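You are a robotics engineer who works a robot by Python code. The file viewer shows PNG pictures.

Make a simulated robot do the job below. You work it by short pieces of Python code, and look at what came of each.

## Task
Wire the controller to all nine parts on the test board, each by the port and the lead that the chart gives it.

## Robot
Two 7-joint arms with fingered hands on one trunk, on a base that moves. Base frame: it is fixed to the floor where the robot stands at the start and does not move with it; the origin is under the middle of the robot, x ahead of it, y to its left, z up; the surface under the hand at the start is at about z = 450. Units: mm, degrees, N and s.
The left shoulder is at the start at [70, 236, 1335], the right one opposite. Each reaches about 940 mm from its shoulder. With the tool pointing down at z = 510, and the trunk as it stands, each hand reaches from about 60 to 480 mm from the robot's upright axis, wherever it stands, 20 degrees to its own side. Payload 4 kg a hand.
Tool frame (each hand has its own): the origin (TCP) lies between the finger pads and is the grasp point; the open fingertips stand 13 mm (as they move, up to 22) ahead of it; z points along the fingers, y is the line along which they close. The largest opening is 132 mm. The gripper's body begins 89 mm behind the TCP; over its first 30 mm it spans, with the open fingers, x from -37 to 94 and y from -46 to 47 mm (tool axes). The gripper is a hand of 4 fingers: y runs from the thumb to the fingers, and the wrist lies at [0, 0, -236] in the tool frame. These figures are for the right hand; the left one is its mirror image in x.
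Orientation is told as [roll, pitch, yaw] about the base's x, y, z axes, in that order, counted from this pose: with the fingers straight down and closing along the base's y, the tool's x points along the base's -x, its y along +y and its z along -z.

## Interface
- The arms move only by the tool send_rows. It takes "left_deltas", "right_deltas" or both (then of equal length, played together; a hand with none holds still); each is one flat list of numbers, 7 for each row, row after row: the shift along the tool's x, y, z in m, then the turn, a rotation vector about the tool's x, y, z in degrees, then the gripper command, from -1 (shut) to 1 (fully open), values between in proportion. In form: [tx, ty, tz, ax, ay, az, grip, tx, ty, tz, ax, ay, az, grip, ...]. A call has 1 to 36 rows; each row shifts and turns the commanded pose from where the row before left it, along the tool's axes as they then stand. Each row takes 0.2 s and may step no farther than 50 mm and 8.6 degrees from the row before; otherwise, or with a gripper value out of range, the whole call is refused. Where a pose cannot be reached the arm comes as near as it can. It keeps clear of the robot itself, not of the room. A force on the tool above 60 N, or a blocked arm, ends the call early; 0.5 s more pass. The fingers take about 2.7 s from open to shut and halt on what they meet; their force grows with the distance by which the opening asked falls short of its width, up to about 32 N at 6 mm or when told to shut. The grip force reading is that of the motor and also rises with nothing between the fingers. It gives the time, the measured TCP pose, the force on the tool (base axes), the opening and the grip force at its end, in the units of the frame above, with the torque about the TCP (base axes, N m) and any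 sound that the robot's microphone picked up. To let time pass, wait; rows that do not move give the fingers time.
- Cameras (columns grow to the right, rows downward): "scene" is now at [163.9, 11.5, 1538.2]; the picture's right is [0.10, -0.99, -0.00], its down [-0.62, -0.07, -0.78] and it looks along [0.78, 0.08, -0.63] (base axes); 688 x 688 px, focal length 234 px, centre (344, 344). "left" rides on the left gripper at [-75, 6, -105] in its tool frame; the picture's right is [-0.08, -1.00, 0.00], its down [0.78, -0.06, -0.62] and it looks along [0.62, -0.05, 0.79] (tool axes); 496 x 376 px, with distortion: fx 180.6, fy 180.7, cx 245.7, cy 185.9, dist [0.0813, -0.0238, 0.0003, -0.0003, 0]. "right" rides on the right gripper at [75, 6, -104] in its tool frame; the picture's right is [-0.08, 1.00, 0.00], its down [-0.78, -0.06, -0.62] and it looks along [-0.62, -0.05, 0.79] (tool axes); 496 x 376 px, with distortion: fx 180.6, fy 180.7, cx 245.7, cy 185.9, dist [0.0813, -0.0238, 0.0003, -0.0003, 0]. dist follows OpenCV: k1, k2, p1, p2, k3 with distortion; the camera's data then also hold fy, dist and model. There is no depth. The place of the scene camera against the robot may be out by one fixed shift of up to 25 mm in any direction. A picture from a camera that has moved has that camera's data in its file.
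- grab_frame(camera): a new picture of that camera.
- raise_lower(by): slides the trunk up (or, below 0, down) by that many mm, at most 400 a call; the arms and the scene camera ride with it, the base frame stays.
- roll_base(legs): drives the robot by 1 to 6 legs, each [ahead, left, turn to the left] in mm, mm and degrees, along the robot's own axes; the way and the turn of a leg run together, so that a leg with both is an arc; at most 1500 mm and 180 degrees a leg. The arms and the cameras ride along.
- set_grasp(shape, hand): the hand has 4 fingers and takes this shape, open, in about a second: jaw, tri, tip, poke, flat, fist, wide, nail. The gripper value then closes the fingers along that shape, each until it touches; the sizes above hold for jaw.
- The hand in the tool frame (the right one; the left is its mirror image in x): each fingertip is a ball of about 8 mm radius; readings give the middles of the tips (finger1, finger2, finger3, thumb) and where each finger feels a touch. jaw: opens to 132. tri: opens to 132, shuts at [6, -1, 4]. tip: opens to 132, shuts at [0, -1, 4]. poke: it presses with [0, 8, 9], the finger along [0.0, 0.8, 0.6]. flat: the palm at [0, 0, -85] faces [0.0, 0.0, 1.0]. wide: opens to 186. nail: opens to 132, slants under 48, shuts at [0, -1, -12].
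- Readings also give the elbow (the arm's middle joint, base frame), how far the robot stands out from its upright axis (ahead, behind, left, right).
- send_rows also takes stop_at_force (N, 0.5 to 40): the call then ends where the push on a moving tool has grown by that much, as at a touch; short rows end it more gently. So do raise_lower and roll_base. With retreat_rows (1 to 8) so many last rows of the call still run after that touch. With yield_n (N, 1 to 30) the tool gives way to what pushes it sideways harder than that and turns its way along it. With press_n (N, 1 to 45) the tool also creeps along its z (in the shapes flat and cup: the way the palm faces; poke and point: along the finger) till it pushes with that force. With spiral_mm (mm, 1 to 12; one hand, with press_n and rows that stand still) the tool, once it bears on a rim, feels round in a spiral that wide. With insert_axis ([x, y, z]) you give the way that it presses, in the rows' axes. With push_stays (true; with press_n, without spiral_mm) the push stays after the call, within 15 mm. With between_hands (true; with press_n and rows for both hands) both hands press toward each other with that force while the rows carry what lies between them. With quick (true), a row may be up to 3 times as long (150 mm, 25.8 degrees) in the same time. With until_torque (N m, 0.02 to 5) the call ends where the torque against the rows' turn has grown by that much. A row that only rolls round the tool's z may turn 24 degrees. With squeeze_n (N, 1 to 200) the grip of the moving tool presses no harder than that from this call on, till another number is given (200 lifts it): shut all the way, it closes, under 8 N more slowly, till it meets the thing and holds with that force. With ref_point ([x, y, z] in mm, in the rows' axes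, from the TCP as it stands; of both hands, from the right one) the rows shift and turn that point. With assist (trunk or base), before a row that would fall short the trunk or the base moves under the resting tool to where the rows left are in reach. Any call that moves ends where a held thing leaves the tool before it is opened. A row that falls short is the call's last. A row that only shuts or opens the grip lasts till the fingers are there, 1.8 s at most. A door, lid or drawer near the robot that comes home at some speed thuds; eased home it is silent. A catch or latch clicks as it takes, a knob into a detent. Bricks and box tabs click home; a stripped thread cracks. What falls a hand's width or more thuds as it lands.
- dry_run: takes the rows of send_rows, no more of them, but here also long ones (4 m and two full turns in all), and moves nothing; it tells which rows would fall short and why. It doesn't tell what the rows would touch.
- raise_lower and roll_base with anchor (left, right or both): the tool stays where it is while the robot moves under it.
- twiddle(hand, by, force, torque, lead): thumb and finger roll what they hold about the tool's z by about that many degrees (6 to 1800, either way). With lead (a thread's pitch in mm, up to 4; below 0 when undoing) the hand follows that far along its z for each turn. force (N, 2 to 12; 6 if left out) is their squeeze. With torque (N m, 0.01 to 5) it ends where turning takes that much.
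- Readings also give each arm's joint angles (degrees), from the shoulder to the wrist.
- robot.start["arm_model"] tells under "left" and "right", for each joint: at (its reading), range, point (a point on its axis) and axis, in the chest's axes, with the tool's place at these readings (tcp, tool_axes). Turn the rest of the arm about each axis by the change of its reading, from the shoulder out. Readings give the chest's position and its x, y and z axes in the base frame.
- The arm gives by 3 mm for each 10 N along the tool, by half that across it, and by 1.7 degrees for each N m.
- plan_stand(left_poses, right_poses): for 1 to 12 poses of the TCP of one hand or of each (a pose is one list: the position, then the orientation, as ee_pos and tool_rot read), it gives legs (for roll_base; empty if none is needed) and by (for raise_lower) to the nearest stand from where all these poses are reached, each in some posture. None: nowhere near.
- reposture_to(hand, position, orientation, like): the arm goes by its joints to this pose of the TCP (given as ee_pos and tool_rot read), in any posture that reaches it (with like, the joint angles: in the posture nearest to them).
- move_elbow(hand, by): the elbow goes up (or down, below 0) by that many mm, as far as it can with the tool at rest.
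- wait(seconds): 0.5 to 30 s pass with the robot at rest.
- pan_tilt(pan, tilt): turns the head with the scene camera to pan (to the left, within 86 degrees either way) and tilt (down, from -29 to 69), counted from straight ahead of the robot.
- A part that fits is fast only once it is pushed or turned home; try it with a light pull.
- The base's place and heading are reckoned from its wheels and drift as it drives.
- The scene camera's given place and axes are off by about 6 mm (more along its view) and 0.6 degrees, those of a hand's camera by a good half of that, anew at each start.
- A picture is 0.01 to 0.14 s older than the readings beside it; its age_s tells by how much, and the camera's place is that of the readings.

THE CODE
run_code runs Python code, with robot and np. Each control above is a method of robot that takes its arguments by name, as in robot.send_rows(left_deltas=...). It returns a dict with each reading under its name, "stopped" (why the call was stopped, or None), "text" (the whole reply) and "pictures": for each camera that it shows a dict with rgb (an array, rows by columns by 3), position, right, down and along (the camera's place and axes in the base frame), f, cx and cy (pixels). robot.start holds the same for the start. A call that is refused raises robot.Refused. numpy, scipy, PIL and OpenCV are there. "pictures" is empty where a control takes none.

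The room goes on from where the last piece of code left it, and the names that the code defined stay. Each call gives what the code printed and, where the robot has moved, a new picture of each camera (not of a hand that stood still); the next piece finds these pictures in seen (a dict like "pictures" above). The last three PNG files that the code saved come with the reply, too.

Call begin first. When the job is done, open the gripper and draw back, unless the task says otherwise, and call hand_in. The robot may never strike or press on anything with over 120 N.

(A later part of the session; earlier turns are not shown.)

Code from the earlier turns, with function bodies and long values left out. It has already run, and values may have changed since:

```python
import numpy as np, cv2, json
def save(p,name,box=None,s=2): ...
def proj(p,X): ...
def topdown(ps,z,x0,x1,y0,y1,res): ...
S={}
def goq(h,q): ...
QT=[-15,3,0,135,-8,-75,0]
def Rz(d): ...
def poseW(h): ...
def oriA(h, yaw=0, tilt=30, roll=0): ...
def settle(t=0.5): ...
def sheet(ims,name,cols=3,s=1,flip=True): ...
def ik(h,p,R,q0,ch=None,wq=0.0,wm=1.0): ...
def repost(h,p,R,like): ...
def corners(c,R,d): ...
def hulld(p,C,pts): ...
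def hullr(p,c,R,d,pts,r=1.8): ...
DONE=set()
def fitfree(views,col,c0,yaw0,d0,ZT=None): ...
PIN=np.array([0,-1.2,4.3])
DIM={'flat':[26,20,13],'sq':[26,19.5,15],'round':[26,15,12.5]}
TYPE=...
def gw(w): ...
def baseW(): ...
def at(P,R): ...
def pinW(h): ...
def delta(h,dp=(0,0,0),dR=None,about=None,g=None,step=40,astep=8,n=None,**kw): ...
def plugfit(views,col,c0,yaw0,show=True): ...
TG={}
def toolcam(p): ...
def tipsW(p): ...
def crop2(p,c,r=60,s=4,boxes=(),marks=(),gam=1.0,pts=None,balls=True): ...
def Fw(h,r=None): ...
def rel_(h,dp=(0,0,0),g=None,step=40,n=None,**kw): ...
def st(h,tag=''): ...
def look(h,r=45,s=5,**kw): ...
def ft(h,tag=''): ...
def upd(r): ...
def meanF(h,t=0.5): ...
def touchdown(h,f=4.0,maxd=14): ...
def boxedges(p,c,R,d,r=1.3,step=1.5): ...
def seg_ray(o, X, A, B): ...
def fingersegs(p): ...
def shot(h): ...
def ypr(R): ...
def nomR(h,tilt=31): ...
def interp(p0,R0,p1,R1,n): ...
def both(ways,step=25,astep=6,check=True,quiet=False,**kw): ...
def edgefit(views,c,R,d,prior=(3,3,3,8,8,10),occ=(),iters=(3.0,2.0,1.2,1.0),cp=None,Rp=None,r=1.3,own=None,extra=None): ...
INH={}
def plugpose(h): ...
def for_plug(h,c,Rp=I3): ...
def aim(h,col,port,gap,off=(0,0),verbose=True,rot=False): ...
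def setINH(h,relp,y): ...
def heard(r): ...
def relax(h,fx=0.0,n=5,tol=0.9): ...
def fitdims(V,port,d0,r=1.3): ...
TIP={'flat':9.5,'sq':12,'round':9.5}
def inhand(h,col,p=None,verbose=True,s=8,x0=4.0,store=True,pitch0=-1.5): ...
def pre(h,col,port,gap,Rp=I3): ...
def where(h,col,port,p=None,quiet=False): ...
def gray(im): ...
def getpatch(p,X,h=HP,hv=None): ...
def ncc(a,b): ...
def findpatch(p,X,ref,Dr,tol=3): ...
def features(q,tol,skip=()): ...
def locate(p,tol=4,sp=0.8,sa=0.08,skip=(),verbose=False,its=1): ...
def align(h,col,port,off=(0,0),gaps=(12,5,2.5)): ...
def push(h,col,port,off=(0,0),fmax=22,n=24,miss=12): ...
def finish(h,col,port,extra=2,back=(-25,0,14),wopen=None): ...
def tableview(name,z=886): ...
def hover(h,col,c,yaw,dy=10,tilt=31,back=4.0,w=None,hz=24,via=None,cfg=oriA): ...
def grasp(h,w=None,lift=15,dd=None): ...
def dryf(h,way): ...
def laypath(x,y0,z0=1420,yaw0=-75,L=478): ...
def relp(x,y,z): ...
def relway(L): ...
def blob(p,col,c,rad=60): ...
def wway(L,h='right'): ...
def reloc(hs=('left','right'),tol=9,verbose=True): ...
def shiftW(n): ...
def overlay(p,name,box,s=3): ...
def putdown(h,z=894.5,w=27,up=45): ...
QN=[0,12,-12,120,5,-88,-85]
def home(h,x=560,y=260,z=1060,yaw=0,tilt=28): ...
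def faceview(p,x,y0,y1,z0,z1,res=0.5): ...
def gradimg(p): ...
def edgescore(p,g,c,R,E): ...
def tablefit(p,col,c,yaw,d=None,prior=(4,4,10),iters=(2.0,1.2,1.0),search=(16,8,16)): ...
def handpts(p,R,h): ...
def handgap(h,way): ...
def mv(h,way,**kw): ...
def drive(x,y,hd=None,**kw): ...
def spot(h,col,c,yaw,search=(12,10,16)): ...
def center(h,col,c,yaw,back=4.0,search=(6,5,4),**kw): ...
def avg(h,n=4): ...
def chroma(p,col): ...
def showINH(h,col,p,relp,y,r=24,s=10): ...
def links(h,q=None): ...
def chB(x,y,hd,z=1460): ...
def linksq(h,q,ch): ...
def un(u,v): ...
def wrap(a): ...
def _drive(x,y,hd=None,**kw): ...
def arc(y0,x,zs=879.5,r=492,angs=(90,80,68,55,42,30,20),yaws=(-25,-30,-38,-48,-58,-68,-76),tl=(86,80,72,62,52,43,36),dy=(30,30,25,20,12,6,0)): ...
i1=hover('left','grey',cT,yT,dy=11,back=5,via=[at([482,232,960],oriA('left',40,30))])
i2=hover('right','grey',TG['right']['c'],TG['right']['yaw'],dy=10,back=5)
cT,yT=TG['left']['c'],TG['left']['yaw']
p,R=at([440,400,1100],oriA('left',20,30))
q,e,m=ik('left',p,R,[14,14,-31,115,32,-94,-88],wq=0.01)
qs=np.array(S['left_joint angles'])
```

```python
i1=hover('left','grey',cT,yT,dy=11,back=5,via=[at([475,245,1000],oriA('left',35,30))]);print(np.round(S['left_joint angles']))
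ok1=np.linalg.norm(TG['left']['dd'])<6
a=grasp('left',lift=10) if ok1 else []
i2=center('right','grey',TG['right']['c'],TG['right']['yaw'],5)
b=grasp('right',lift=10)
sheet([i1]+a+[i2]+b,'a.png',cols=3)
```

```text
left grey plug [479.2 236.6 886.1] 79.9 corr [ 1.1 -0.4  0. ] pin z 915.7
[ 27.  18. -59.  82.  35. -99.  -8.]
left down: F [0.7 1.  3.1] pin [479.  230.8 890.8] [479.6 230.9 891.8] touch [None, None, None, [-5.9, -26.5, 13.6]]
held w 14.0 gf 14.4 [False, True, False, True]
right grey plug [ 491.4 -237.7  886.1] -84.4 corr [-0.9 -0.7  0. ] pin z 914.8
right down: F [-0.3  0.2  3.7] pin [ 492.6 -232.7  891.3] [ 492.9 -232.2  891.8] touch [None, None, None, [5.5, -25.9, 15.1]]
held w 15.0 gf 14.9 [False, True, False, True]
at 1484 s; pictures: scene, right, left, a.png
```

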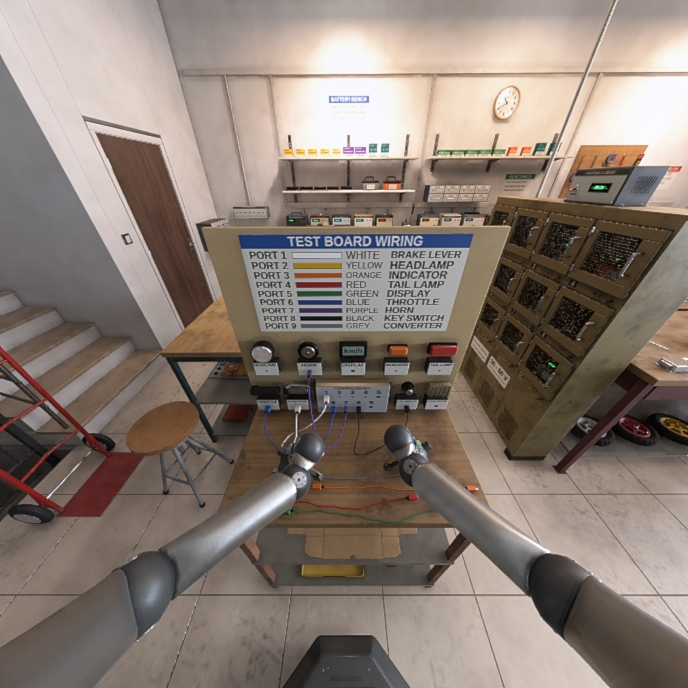

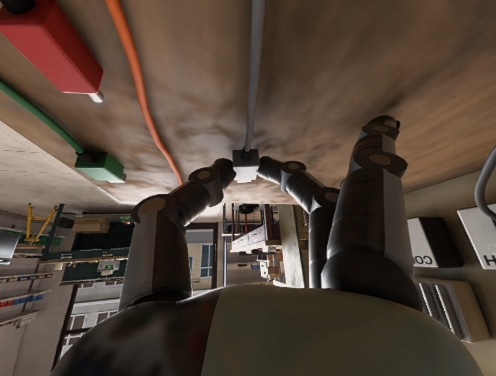

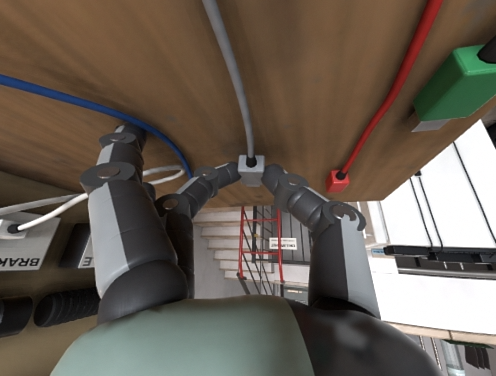

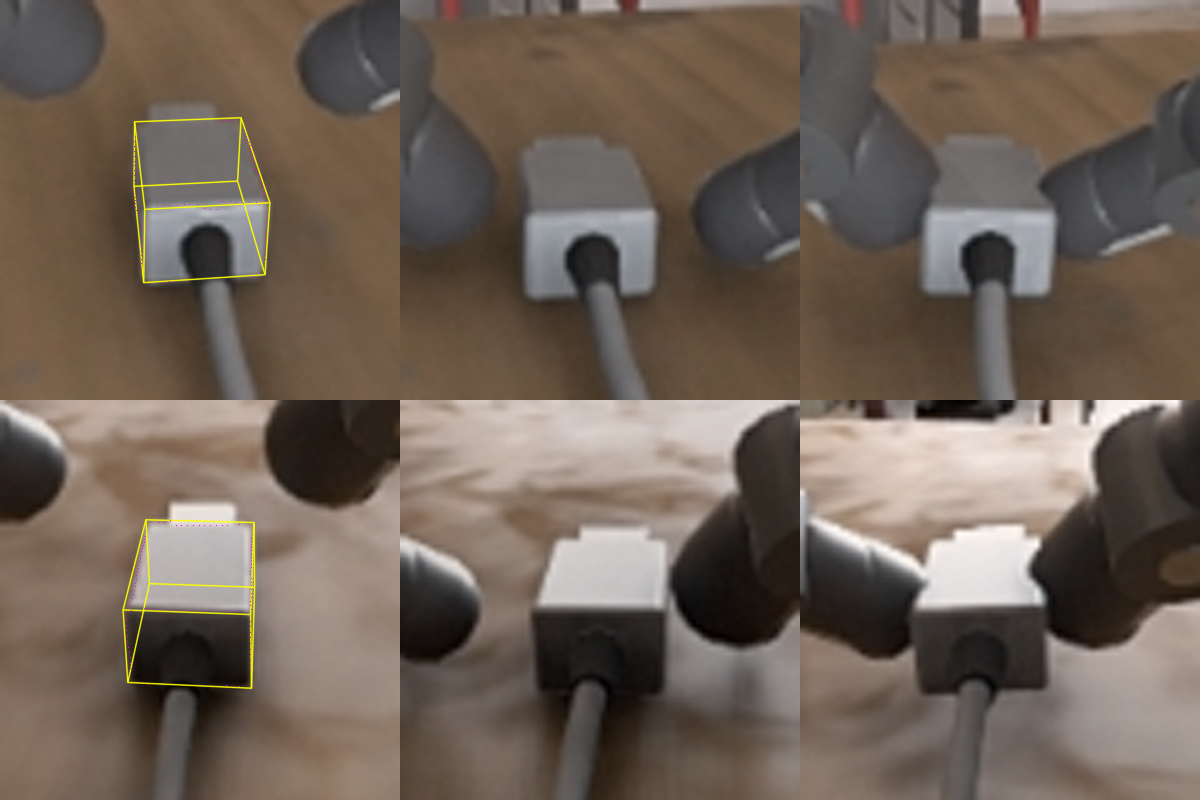

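```python
RL=poseW('left')[1];RR=poseW('right')[1]
both({'left':[at([478,226,965],RL)],'right':[at([490,-226,965],RR)]},step=10);l1=shot('left');save(l1['rgb'],'b.png',s=1)
both({'left':[at([465,205,1030],oriA('left',50,31)),at([470,145,1070],oriA('left',0,31))],
      'right':[at([475,-205,1030],oriA('right',-50,31)),at([480,-160,1070],oriA('right',0,31))]})
settle()
o1,i1=inhand('left','grey',x0=4.5);o2,i2=inhand('right','grey',x0=4.5);sheet([i1,i2],'a.png')
```

```text
left pin [477.4 224.9 967.9] F [ 0.  -0.8  0.1] w 14.0 14.1 q [  30.   21.  -61.   90.   33. -107.   -6.]
right pin [ 489.3 -224.   964.1] F [-0.7  0.5  0.7] w 15.0 14.0 q [  27.   22.  -50.   88.   24. -106.    0.]
left pin [ 470.8  147.5 1071.7] F [0.5 0.1 0.9] w 14.0 14.6 q [ 10.  16. -34. 120.  19. -93. -72.]
right pin [ 480.3 -162.2 1071.3] F [ 0.5 -0.5  0.2] w 15.4 14.4 q [  2.   8. -13. 122.   3. -91. -77.]
left in hand [ 3.1  0.2 -3.9  1.7 -4.2  1.4]
right in hand [ 3.8  1.2 -3.2 -7.6 -6.8 -3.1]
at 1490 s; pictures: scene, right, left, b.png, a.png
```

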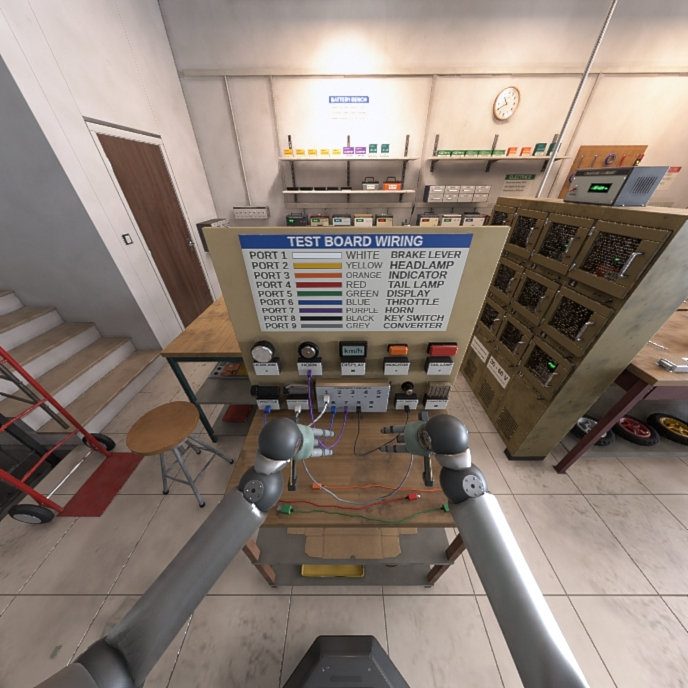

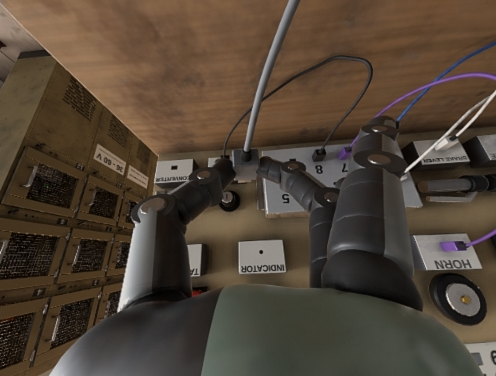

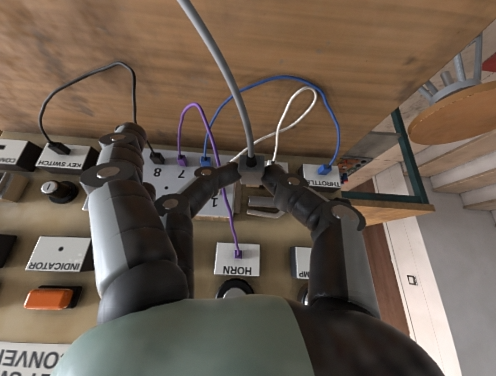

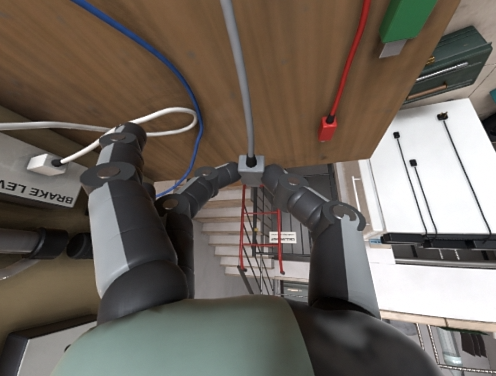

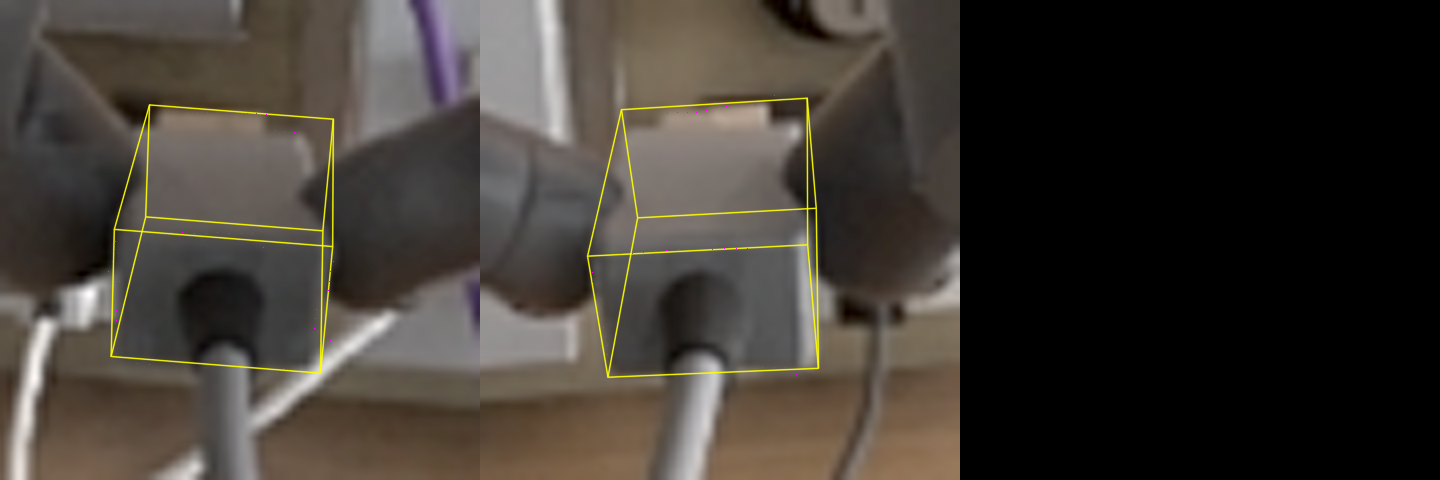

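```python
setINH('left',[4,1.2,-4.3],[4,0,0]);setINH('right',[4,1.3,-4.3],[-7,0,0])
drive(-70,-205,0);drive(-15,-203,0);settle();reloc()
pL,RL=pre('left','grey','p9',55,Rz(-1));pR,RR=pre('right','grey','conv',70,Rz(1))
both({'left':[(pL+[-20,0,60],RL),(pL,RL)],'right':[(pR+[-20,-20,70],RR),(pR+[0,-20,15],RR)]},step=15);settle()
pl=avg('left');pr=avg('right')
def showINH(h,col,p,relp,y,r=24,s=10,tipd=None):
    setINH(h,relp,y);o,Rt=toolcam(p);c=o+Rt@INH[h][0];R=Rt@INH[h][1];bx=[(c,R,DIM[TYPE[col]])]
    if tipd is not None: bx.append((c+R@[13+tipd[0]/2,0,0],R,np.array(tipd,float),(0,255,255)))
    return crop2(p,o+Rt@PIN,r=r,s=s,boxes=bx,balls=False,gam=0.6)
def plain(p,r=24,s=10):
    o,Rt=toolcam(p);return crop2(p,o+Rt@PIN,r=r,s=s,balls=False,gam=0.6)
TD=(12,12,7.5)
sheet([plain(pl),showINH('left','grey',pl,[4,1.2,-4.3],[4,0,0],tipd=TD),plain(pr),showINH('right','grey',pr,[4,1.3,-4.3],[-7,0,0],tipd=TD)],'a.png',cols=2)
```

```text
base (array([ -66.59, -218.22]), np.float64(0.5029213484480692)) 
base (array([ -12.13, -198.74]), np.float64(0.10292134844806355)) 
reloc 34 [ 1.   -2.96 -0.15] maxres 2.0 base (array([ -12.96, -197.61]), np.float64(0.2552561669125737))
left pin [616.  -72.3 958.6] F [ 0.2  0.2 -1.1] w 14.0 14.7 q [ 10.   1. -19.  92.   8. -71. -84.]
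right pin [ 615.3 -351.5  962.8] F [-0.3  0.3 -0.5] w 15.4 14.6 q [  8.   1.  -9.  94.  -3. -71. -85.]
at 1500 s; pictures: scene, right, left, a.png
```

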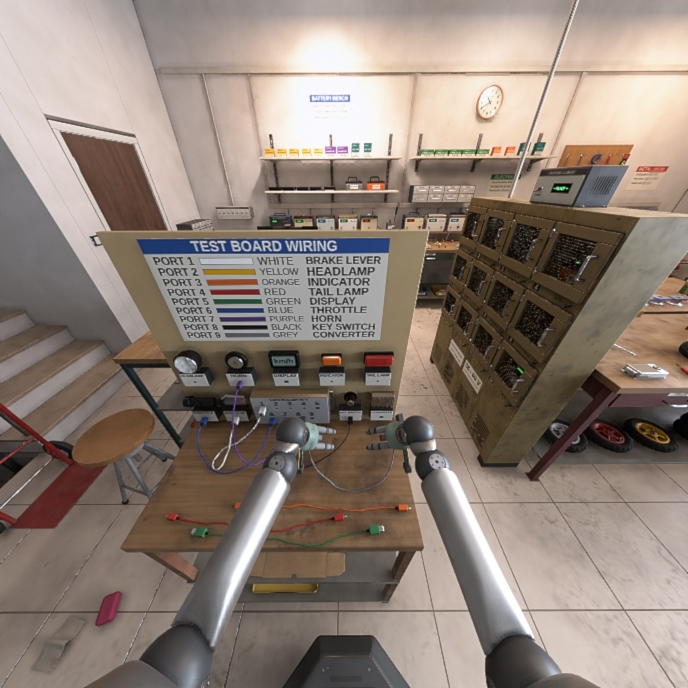

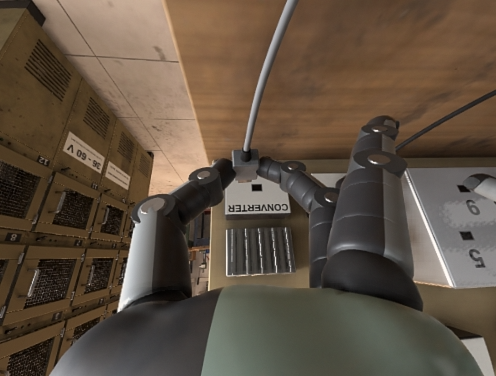

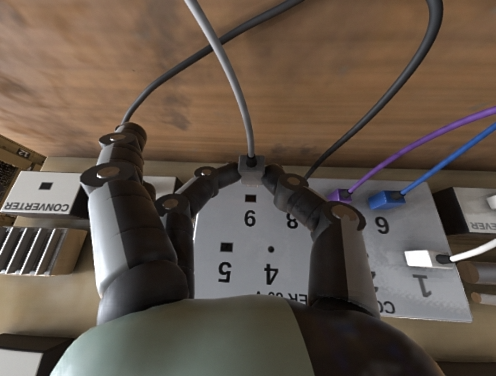

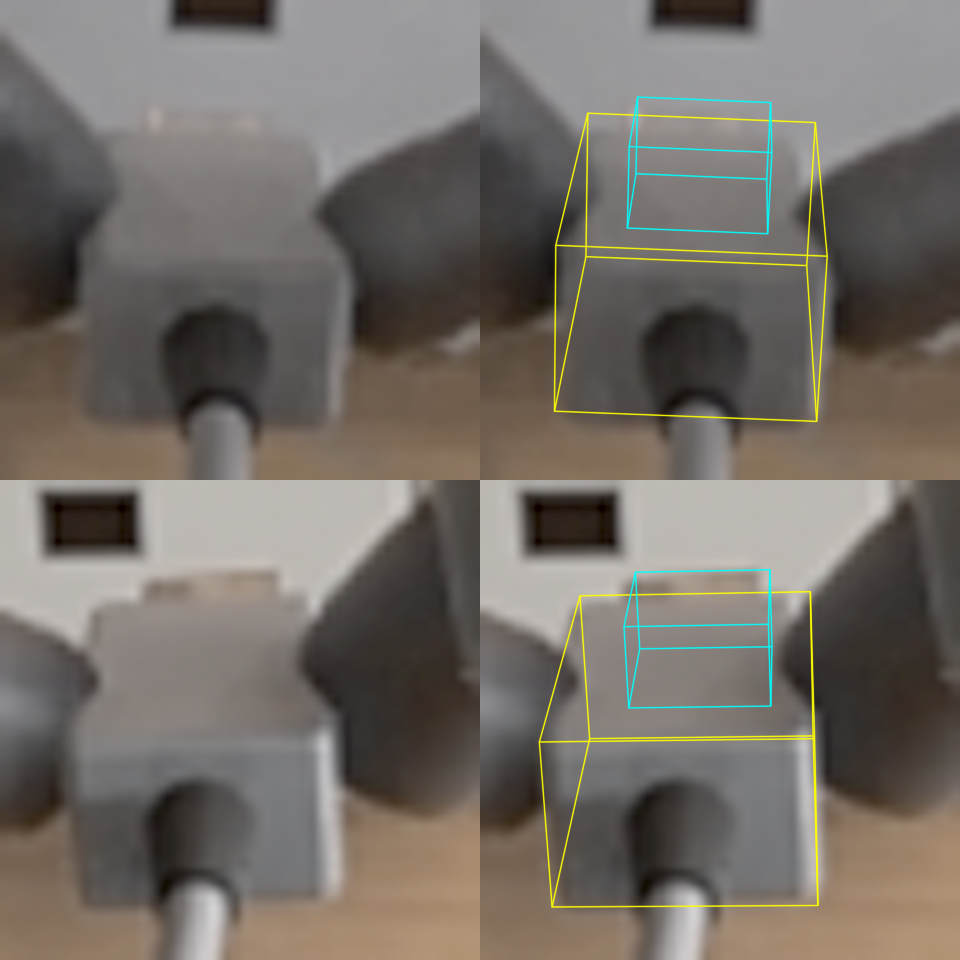

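```python
TD=(12,11.5,7.5)
sheet([showINH('left','grey',pl,[4,1.35,-5.2],[7,0,0],tipd=TD),showINH('left','grey',pl,[4.5,1.4,-5.4],[6.5,0.5,0],tipd=TD),
       showINH('right','grey',pr,[4,1.1,-4.4],[-3.7,0,-1.5],tipd=TD),showINH('right','grey',pr,[4.5,1.1,-4.6],[-4,0.7,-1.5],tipd=TD)],'a.png',cols=2)
print(DIM,TIP)
```

```text
{'flat': [26, 19, 13], 'sq': [26, 19, 13.2], 'round': [26, 13.2, 13]} {'flat': 9.5, 'sq': 12, 'round': 9.5}
at 1500 s; pictures: a.png
```

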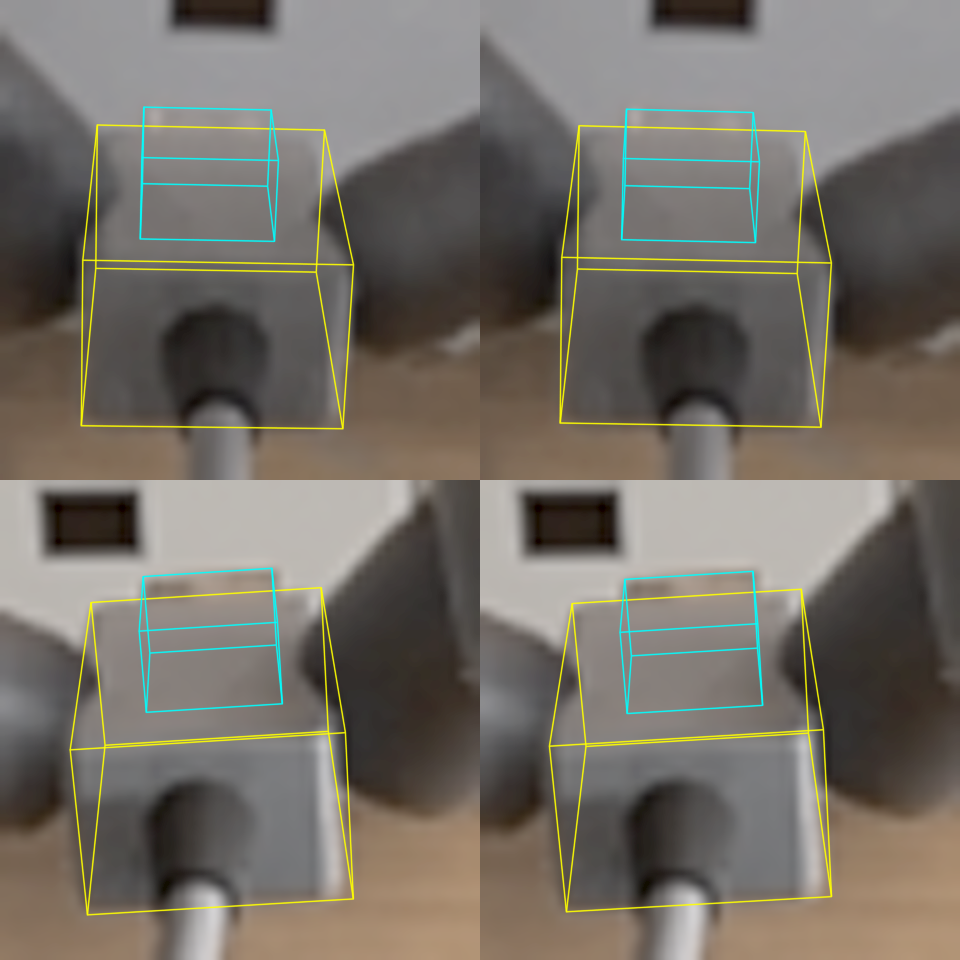

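```python
setINH('left',[4.2,1.4,-5.3],[7,0.3,0.3]);setINH('right',[4.5,1.15,-4.6],[-4.2,0.7,-1.0])
mv('left',pre('left','grey','p9',22,Rz(-0.5)),step=10);settle();print(Fw('left').round(1),S['left_touch'])
im=align('left','grey','p9');sheet([im],'a.png');print(Fw('left').round(1),S['left_touch'])
```

```text
[-0.7  0.3 -0.7] [None, [0.0, 8.0, 5.1], None, [1.2, -11.6, 3.8]]
aligned n 9 [-2.93 -0.26 -0.13] [-0.4  0.2  0.2]
[-0.4 -0.4 -0.4] [None, [-0.5, 8.8, 4.7], None, [1.2, -11.4, 4.1]]
at 1506 s; pictures: scene, left, a.png
```

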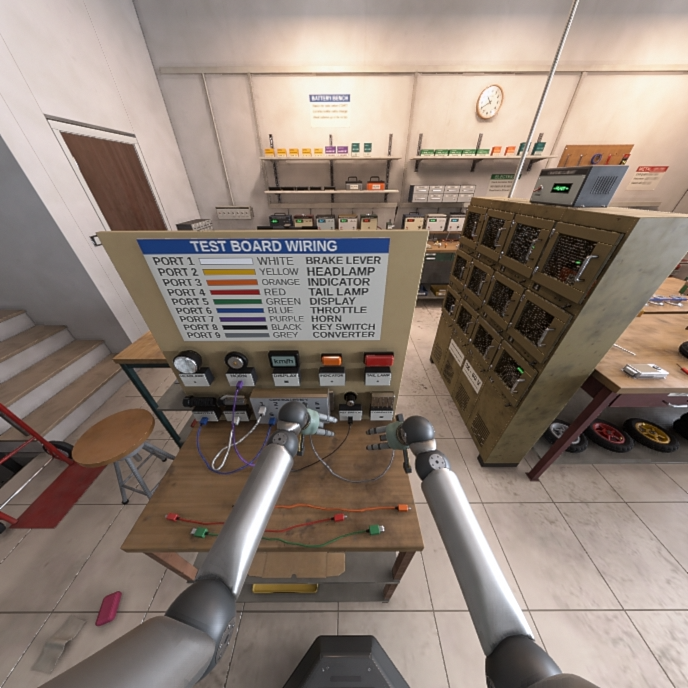

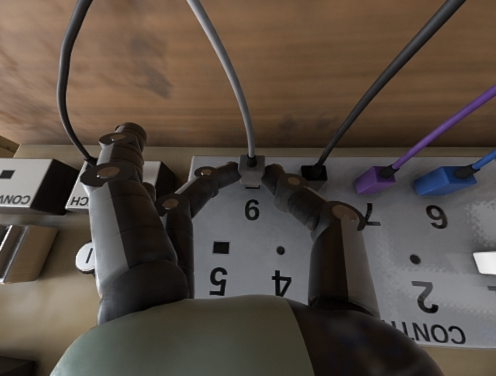

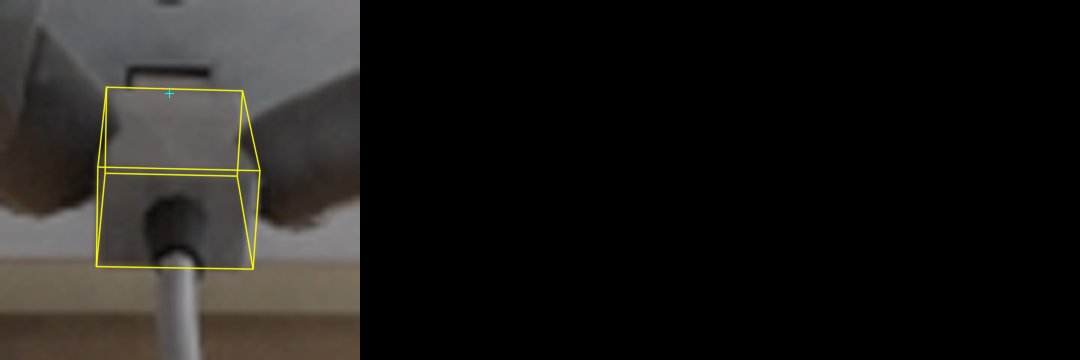

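```python
okk,ims=push('left','grey','p9',miss=10,n=26)
out=[ims[0],ims[len(ims)//2],ims[-1]]
if okk: out.append(finish('left','grey','p9'))
sheet(out,'a.png',cols=4)
```

```text
9 [-0.9  0.5 -0.2] F [ 0.4 -0.2 -0.3] 15  
  9 [ 1.4  0.3 -0.2] F [ 0.1 -0.2 -0.4] 15  
  9 [2.2 0.1 0.6] F [-0.9 -0.2 -0.5] 15  
  9 [3.3 0.5 0.4] F [-2.  -0.2 -0.4] 17  
  8 [4.3 0.6 0.1] F [-2.7  0.4 -0. ] 32  
  9 [ 4.5  0.7 -0.6] F [-4.5  0.3  0.7] 32  
  9 [ 6.3  0.4 -0.3] F [-4.7  1.6  0.2] 32  
  9 [7.1 0.6 0.2] F [-6.   0.4 -0.6] 32  
  9 [ 7.6  0.7 -0. ] F [-6.9  0.2 -0.1] 32  
  7 [ 8.5  0.7 -0.2] F [-8.9  0.3  0.5] 31  
  7 [9.  0.7 0. ] F [-11.9   0.6   0. ] 32  
  7 [10.2  0.7 -0.6] F [-14.1   2.    2.1] 32  
  8 [13.4  0.6 -0.5] F [-10.1   0.8   1.9] 31  ['heard: snap']
  9 [14.   0.7 -0.4] F [-10.8   0.6  -0. ] 32  
depth pushed 14.4 (-16.3 N), free 13.5, pulled 13.3 (3.8 N)
released p9 [ 0.1 -0.2  0. ]
at 1534 s; pictures: scene, left, a.png
```

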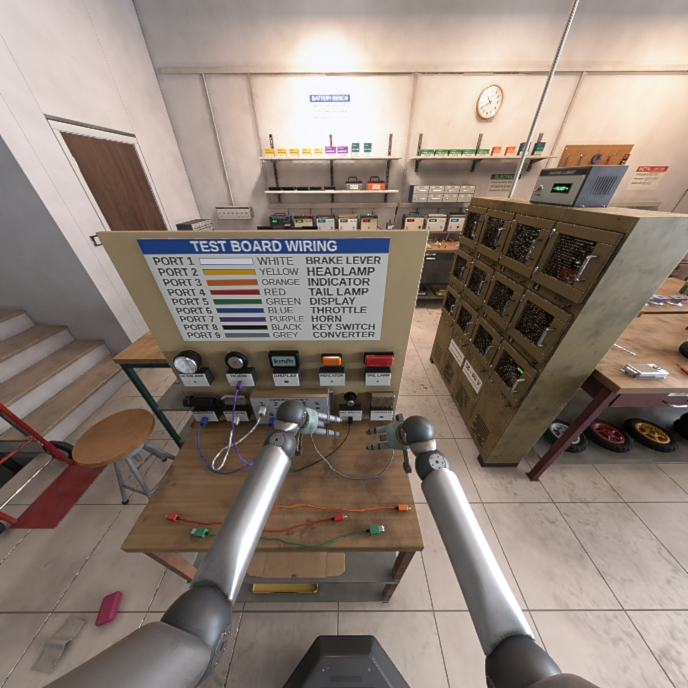

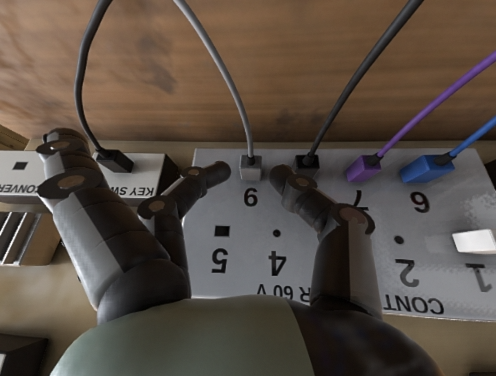

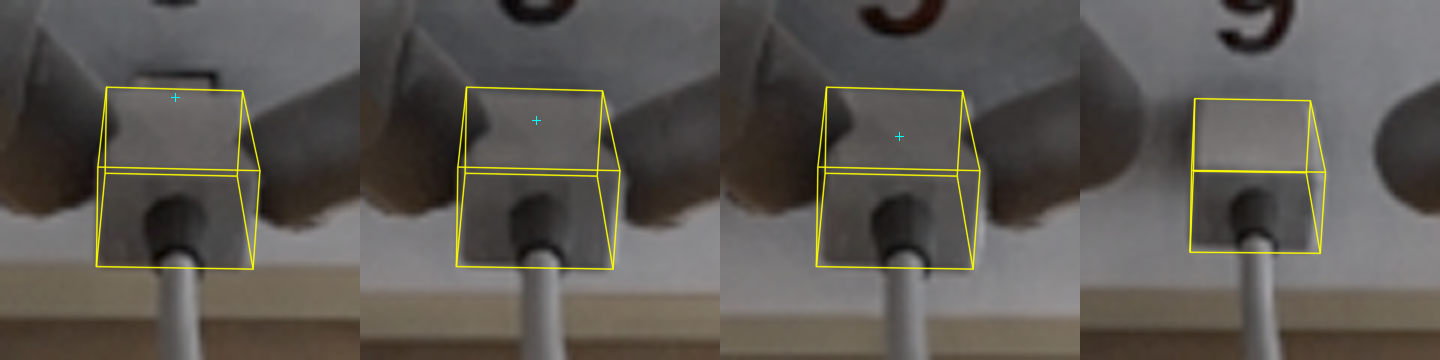

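```python
r=rel_('left',[-45,0,50],step=10);print(Fw('left').round(1))
mv('left',[at([540,-70,1090],oriA('left',0,30)),at([480,20,1110],oriA('left',0,28))])
mv('right',pre('right','grey','conv',45,Rz(0.5)),step=10);settle()
pr=avg('right');i0=showINH('right','grey',pr,[4.5,1.15,-4.6],[-4.2,0.7,-1.0],tipd=TD)
mv('right',pre('right','grey','conv',22,Rz(0.5)),step=10);settle()
im=align('right','grey','conv');sheet([i0,im],'a.png');print(Fw('right').round(1),S['right_touch'])
```

```text
[ 0.5 -1.  -0.1]
aligned n 3 [-1.24  0.01  0.21] [ 0.5 -0.   0.3]
[ 1.3 -0.2 -0.6] [None, [0.7, 8.7, 3.7], None, [0.1, -10.7, 4.3]]
at 1546 s; pictures: scene, right, left, a.png
```

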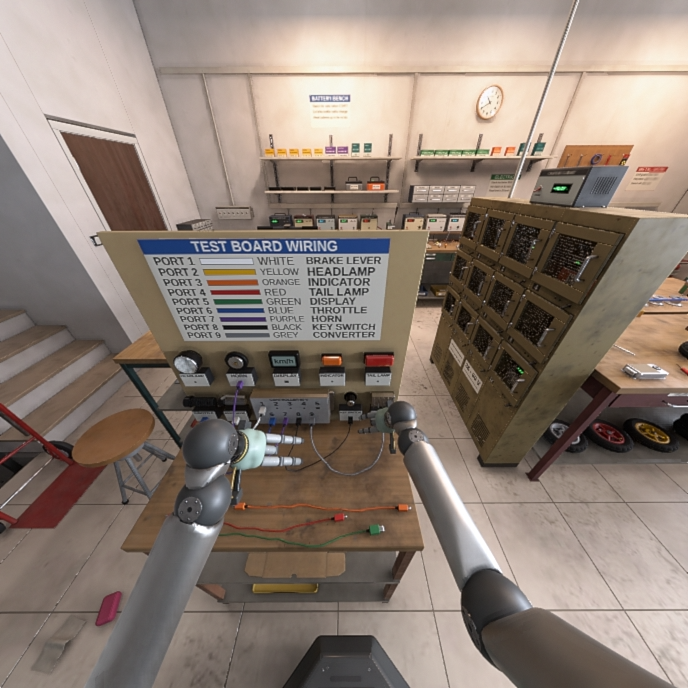

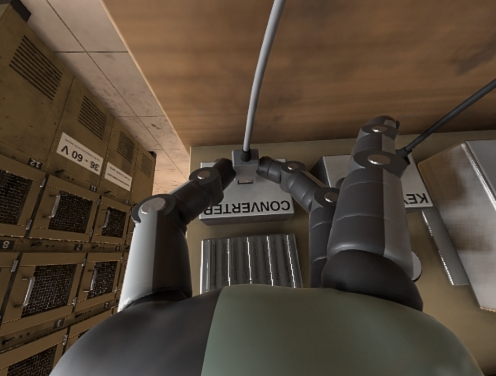

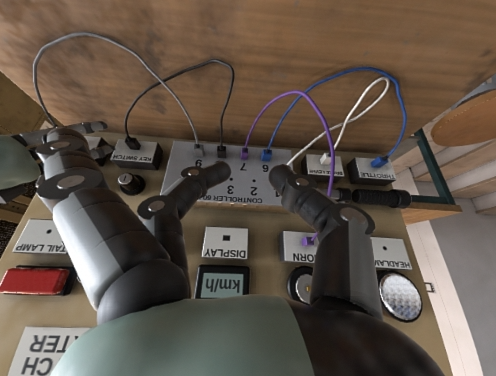

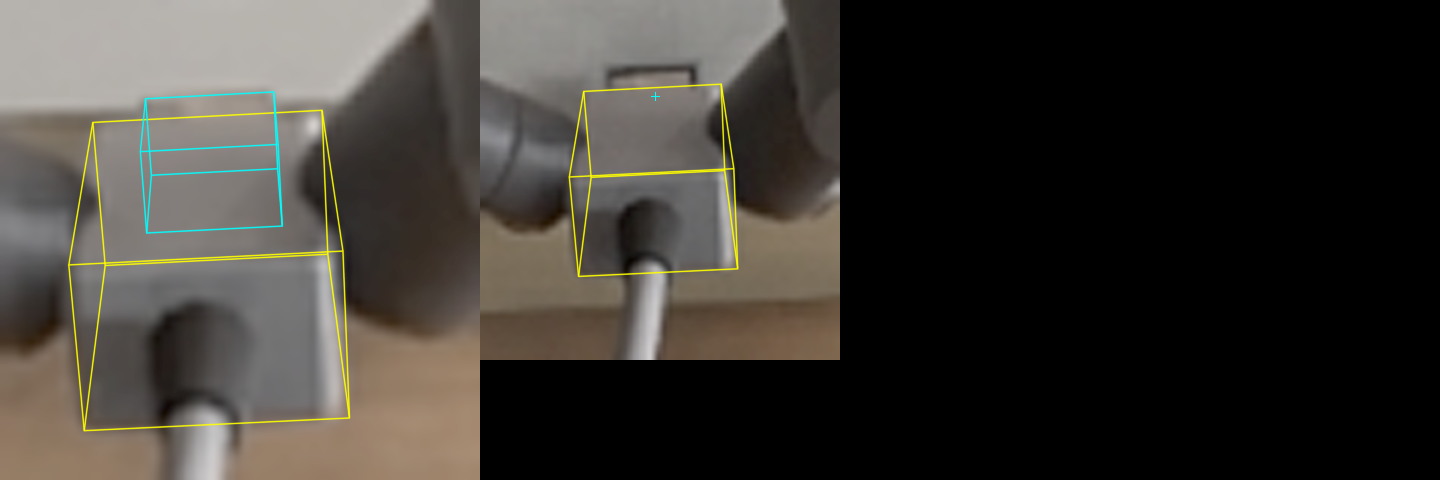

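```python
okk,ims=push('right','grey','conv',miss=10,n=26)
out=[ims[0],ims[len(ims)//2],ims[-1]]
if okk: out.append(finish('right','grey','conv',extra=1))
sheet(out,'a.png',cols=4)
```

```text
2 [ 0.7  0.8 -0.7] F [-0.1 -0.2 -0.2] 14  
  3 [ 0.9  0.3 -0.5] F [-0.2  0.2 -0.2] 14  
  2 [ 2.3  0.7 -0.5] F [0.1 0.1 0. ] 14  
  3 [3.3 0.2 0.3] F [-0.2 -0.1 -0.8] 14  
  3 [ 4.1 -0.   0.2] F [-1.4  0.  -0.6] 14  
  3 [ 5.2 -0.1  0.1] F [-3.  -0.7 -0.1] 32  
  3 [ 5.9 -0.1 -0.1] F [-4.3 -0.2 -0.2] 32  
  3 [ 8.  -0.   0.2] F [-3.8 -0.6 -0.9] 32  
  3 [ 8.6 -0.1 -0.3] F [-5.2 -0.5  0.1] 32  
  3 [ 9.1 -0.2 -0.2] F [-6.6 -0.1 -0.1] 32 idle 
  3 [ 9.6 -0.2 -0.4] F [-8.8 -0.2  0.2] 32 idle 
  3 [10.  -0.2 -0.5] F [-9.7 -0.5  1.1] 32 idle 
  3 [10.5 -0.2 -0.7] F [-13.2  -1.1   1.8] 32 idle 
  3 [11.  -0.2 -0.7] F [-15.7  -1.5   1.3] 32 idle 
  2 [12.4 -0.1 -1. ] F [-17.9  -2.9   0.7] 33 idle 
  2 [12.7 -0.3 -1. ] F [-20.   -3.1   0.6] 32 idle 
  2 [13.5 -0.3 -1.2] F [-21.8  -3.1   1.7] 32 idle 
  2 [13.5 -0.4 -1.1] F [-22.7  -2.4   1. ] 32 idle
at 1565 s; pictures: scene, right, a.png
```

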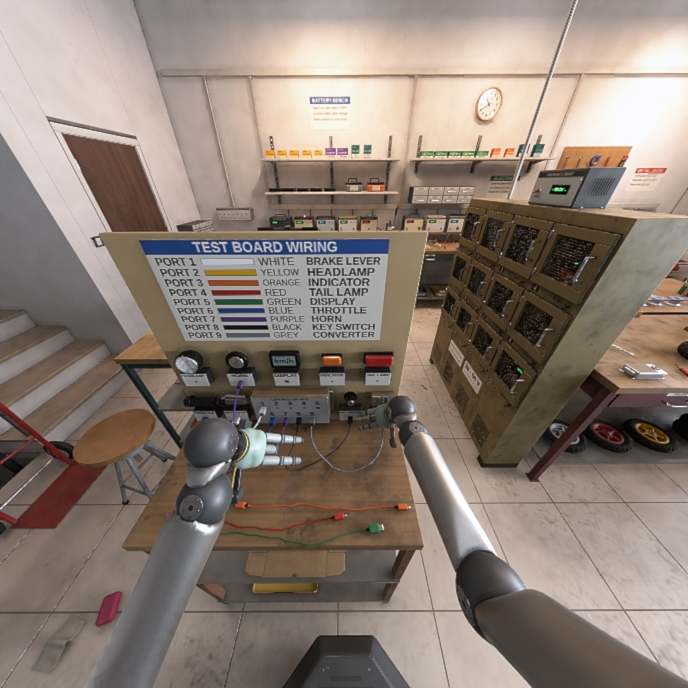

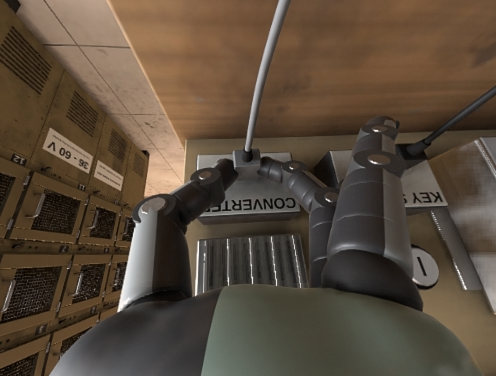

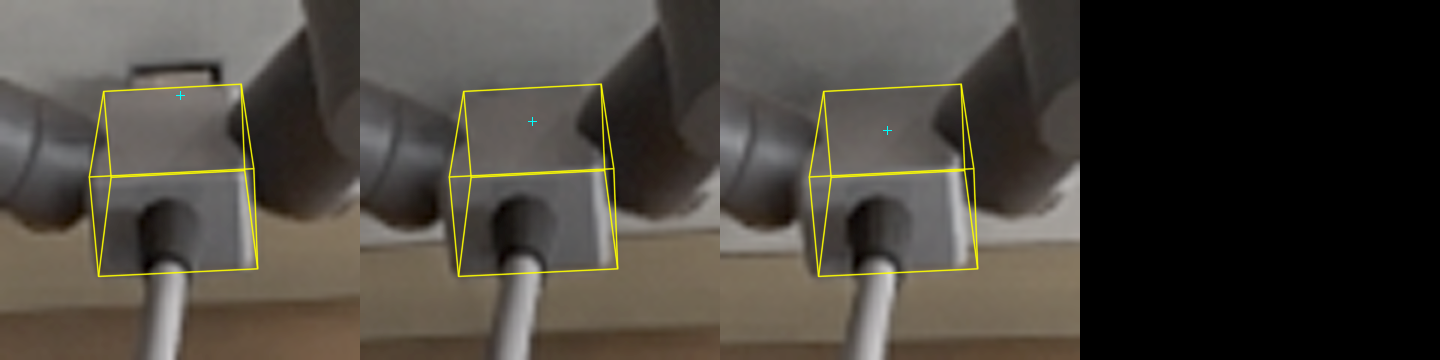

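```python
print(S['right_touch'],np.round(S['right_fingertips']))
okk,ims=push('right','grey','conv',miss=10,n=5,fmax=30)
out=[ims[0],ims[-1]]
sheet(out,'a.png',cols=4);print(okk)
```

```text
[None, [0.3, 10.7, 4.0], [-28.2, 82.8, 8.4], [-0.8, -8.9, 3.2]] [[ 23.  82.   2.]
 [ -0.  14.   4.]
 [-23.  79.   3.]
 [  0. -15.   2.]]
  2 [14.2 -0.5 -1.3] F [-24.1  -3.    1.5] 32 idle ['heard: snap']
  2 [14.9 -0.5 -1.4] F [-26.1  -2.6   1.1] 32 idle 
True
at 1567 s; pictures: scene, a.png
```

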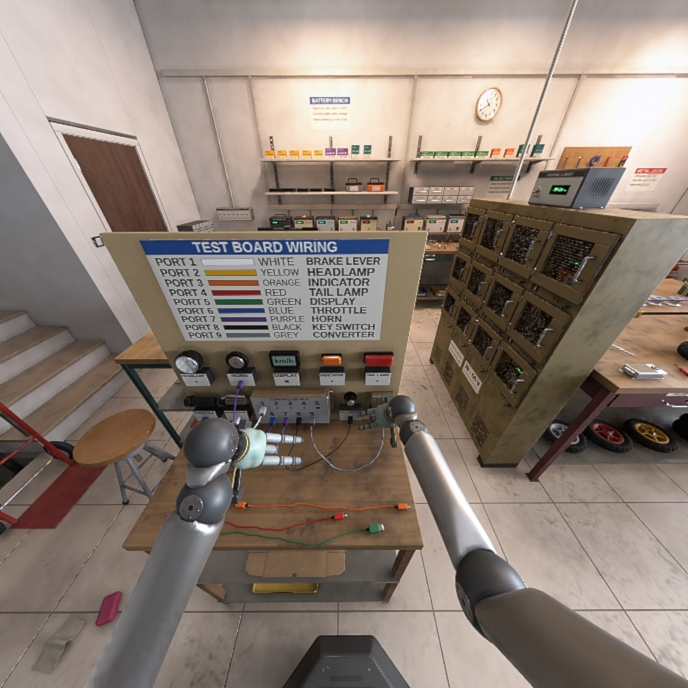

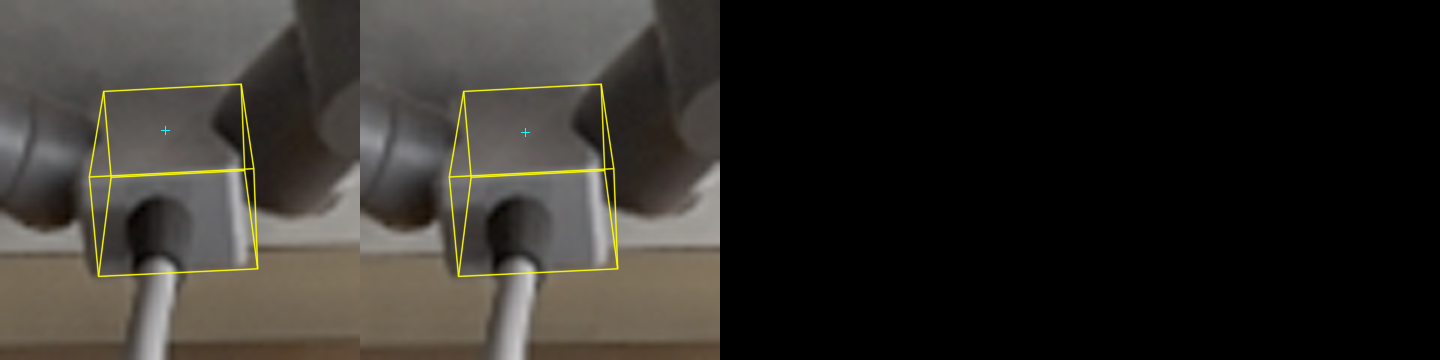

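```python
im=finish('right','grey','conv',extra=0)
r=rel_('right',[-45,0,50],step=10);print(Fw('right').round(1))
mv('right',[at([560,-335,1090],oriA('right',0,30)),at([500,-400,1110],oriA('right',0,28))]);settle()
sheet([im],'a.png');print(DONE)
```

```text
depth pushed 14.9 (0.0 N), free 13.2, pulled 11.9 (3.5 N)
released conv [ 0.1  0.1 -0.2] 
[ 0.  -0.1 -0.6]
{'key', 'thr', 'p7', 'p8', 'horn', 'p1', 'p6', 'p9', 'conv', 'brake'}
at 1586 s; pictures: scene, right, a.png
```

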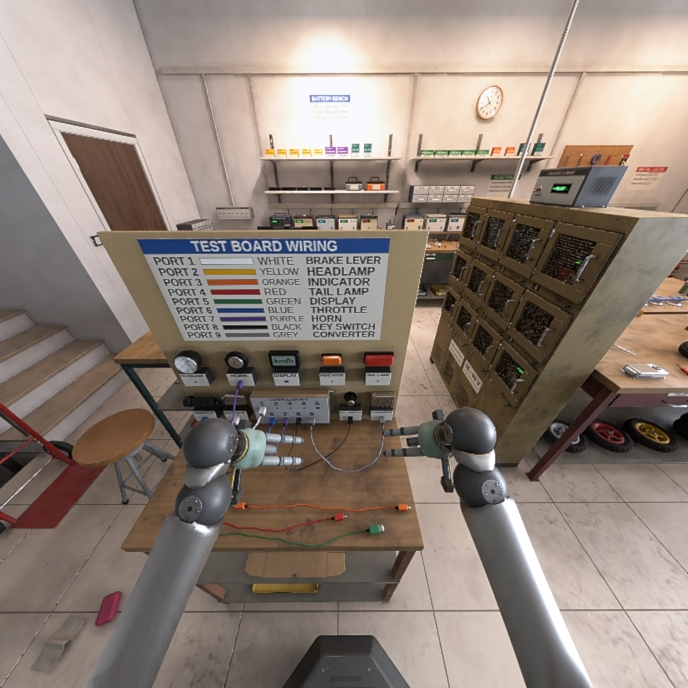

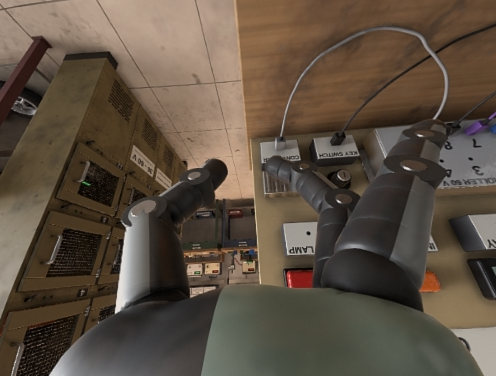

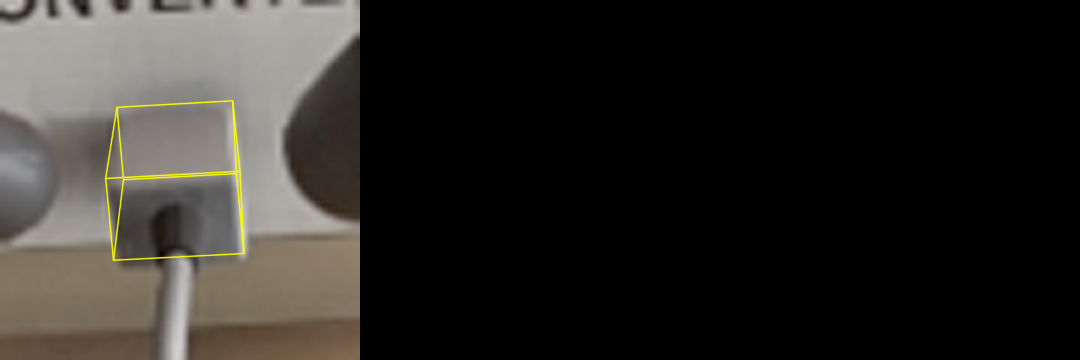

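```python
drive(-300,-300,0)
goq('left',QT);goq('right',QT)
drive(-250,-775,0);drive(350,-775,0)
sc=shot('scene');print(S['stands out'])
print(proj(sc,np.array([[1079,-1170,0],[915,-400,879.5],[915,-400,0]],float)).round())
```

```text
base (array([-307.9 , -294.58]), np.float64(0.3552561669125964)) 
left None [1057.7, 457.1, 1102.3] [-15.6, 2.2, 0.8, 135.6, -9.4, -74.9, 0.5] [576.0, 288.0, 299.0, 337.0]
right None [747.3, 793.7, 1105.0] [-15.1, 2.0, 1.0, 135.7, -10.2, -75.7, 0.5] [576.0, 288.0, 298.0, 298.0]
base (array([-250.34, -769.22]), np.float64(0.2552561669125737)) 
base (array([ 353.61, -778.01]), np.float64(-0.9447438330874149)) 
[578.0, 288.0, 298.0, 298.0]
[[406. 516.]
 [226. 473.]
 [273. 553.]]
at 1600 s; pictures: scene, right, left
```

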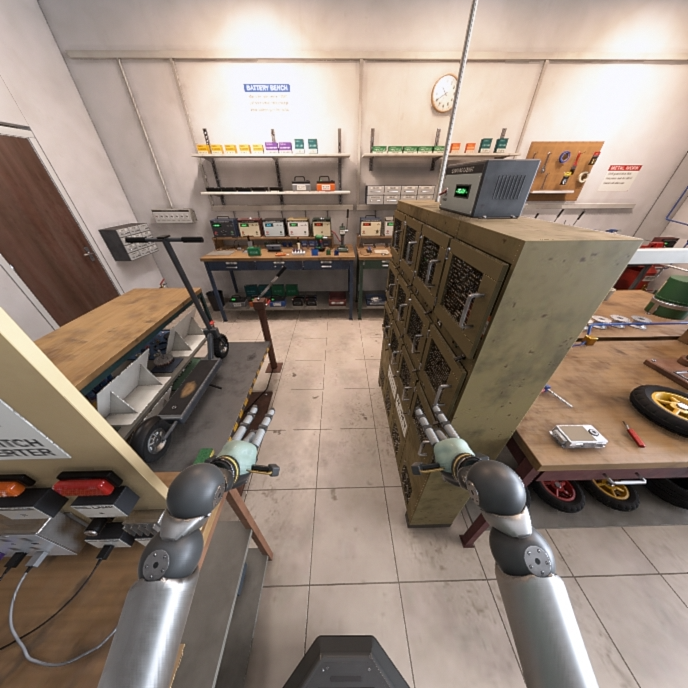

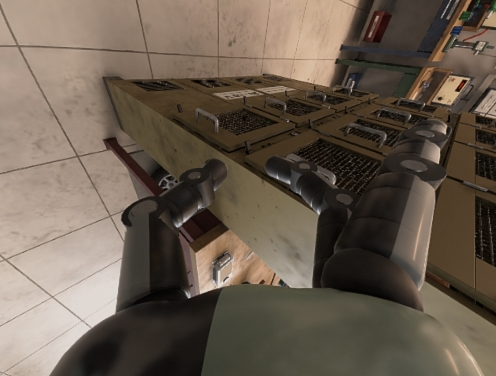

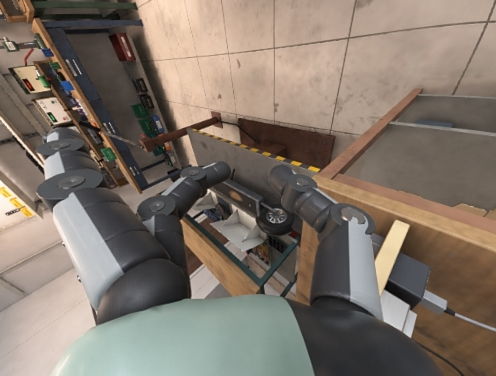

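```python
drive(800,-760,0);drive(1300,-755,0);drive(1600,-630,0)
r=upd(robot.roll_base(legs=[[0,0,90],[0,0,90]]));print(baseW(),r['stopped'])
drive(1610,-630,180)
upd(robot.pan_tilt(pan=-25,tilt=35))
b,hd=baseW()
P=np.array([b[0]-1300+850,b[1]+560-225,1000]);R=oriA('right',-90,28)
p,R=at(P,R);q,e,m=ik('right',p,R,[49,60,-84,84,-49,11,-73],wq=0.005);print(P,q.round(),e,m)
repost('right',p,R,q)
sc=shot('scene');im=topdown([sc],885,700,1000,-450,450,0.8).copy()
for g in range(700,1001,50):
    q=int((1000-g)/.8);cv2.line(im,(0,q),(12,q),(255,255,0),1);cv2.putText(im,f'{g}',(14,q+4),0,.4,(255,255,0))
for g in range(-400,401,50):
    q=int((450-g)/.8);cv2.line(im,(q,0),(q,10),(255,255,0),1);cv2.putText(im,f'{g}',(q-12,22),0,.4,(255,255,0))
save(im,'b.png',s=1)
```

```text
base (array([ 802.76, -760.02]), np.float64(-1.3447438330874206)) 
base (array([1302.09, -753.09]), np.float64(-1.2447438330874263)) 
base (array([1601.69, -627.46]), np.float64(-1.5447438330874093)) 
(array([1601.78, -631.07]), np.float64(-179.14474383308743)) None
base (array([1609.45, -628.32]), np.float64(-178.84474383308742)) 
[1159.52 -293.39 1000.  ] [  76.   72. -105.   97.  -50.   18.  -64.] 0.0004894610834305756 33.751394693856376
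right repost None [1161.2 -291.4 1008.5] [ 72.  74. -99.  99. -52.  16. -65.]
at 1625 s; pictures: scene, right, left, b.png
```

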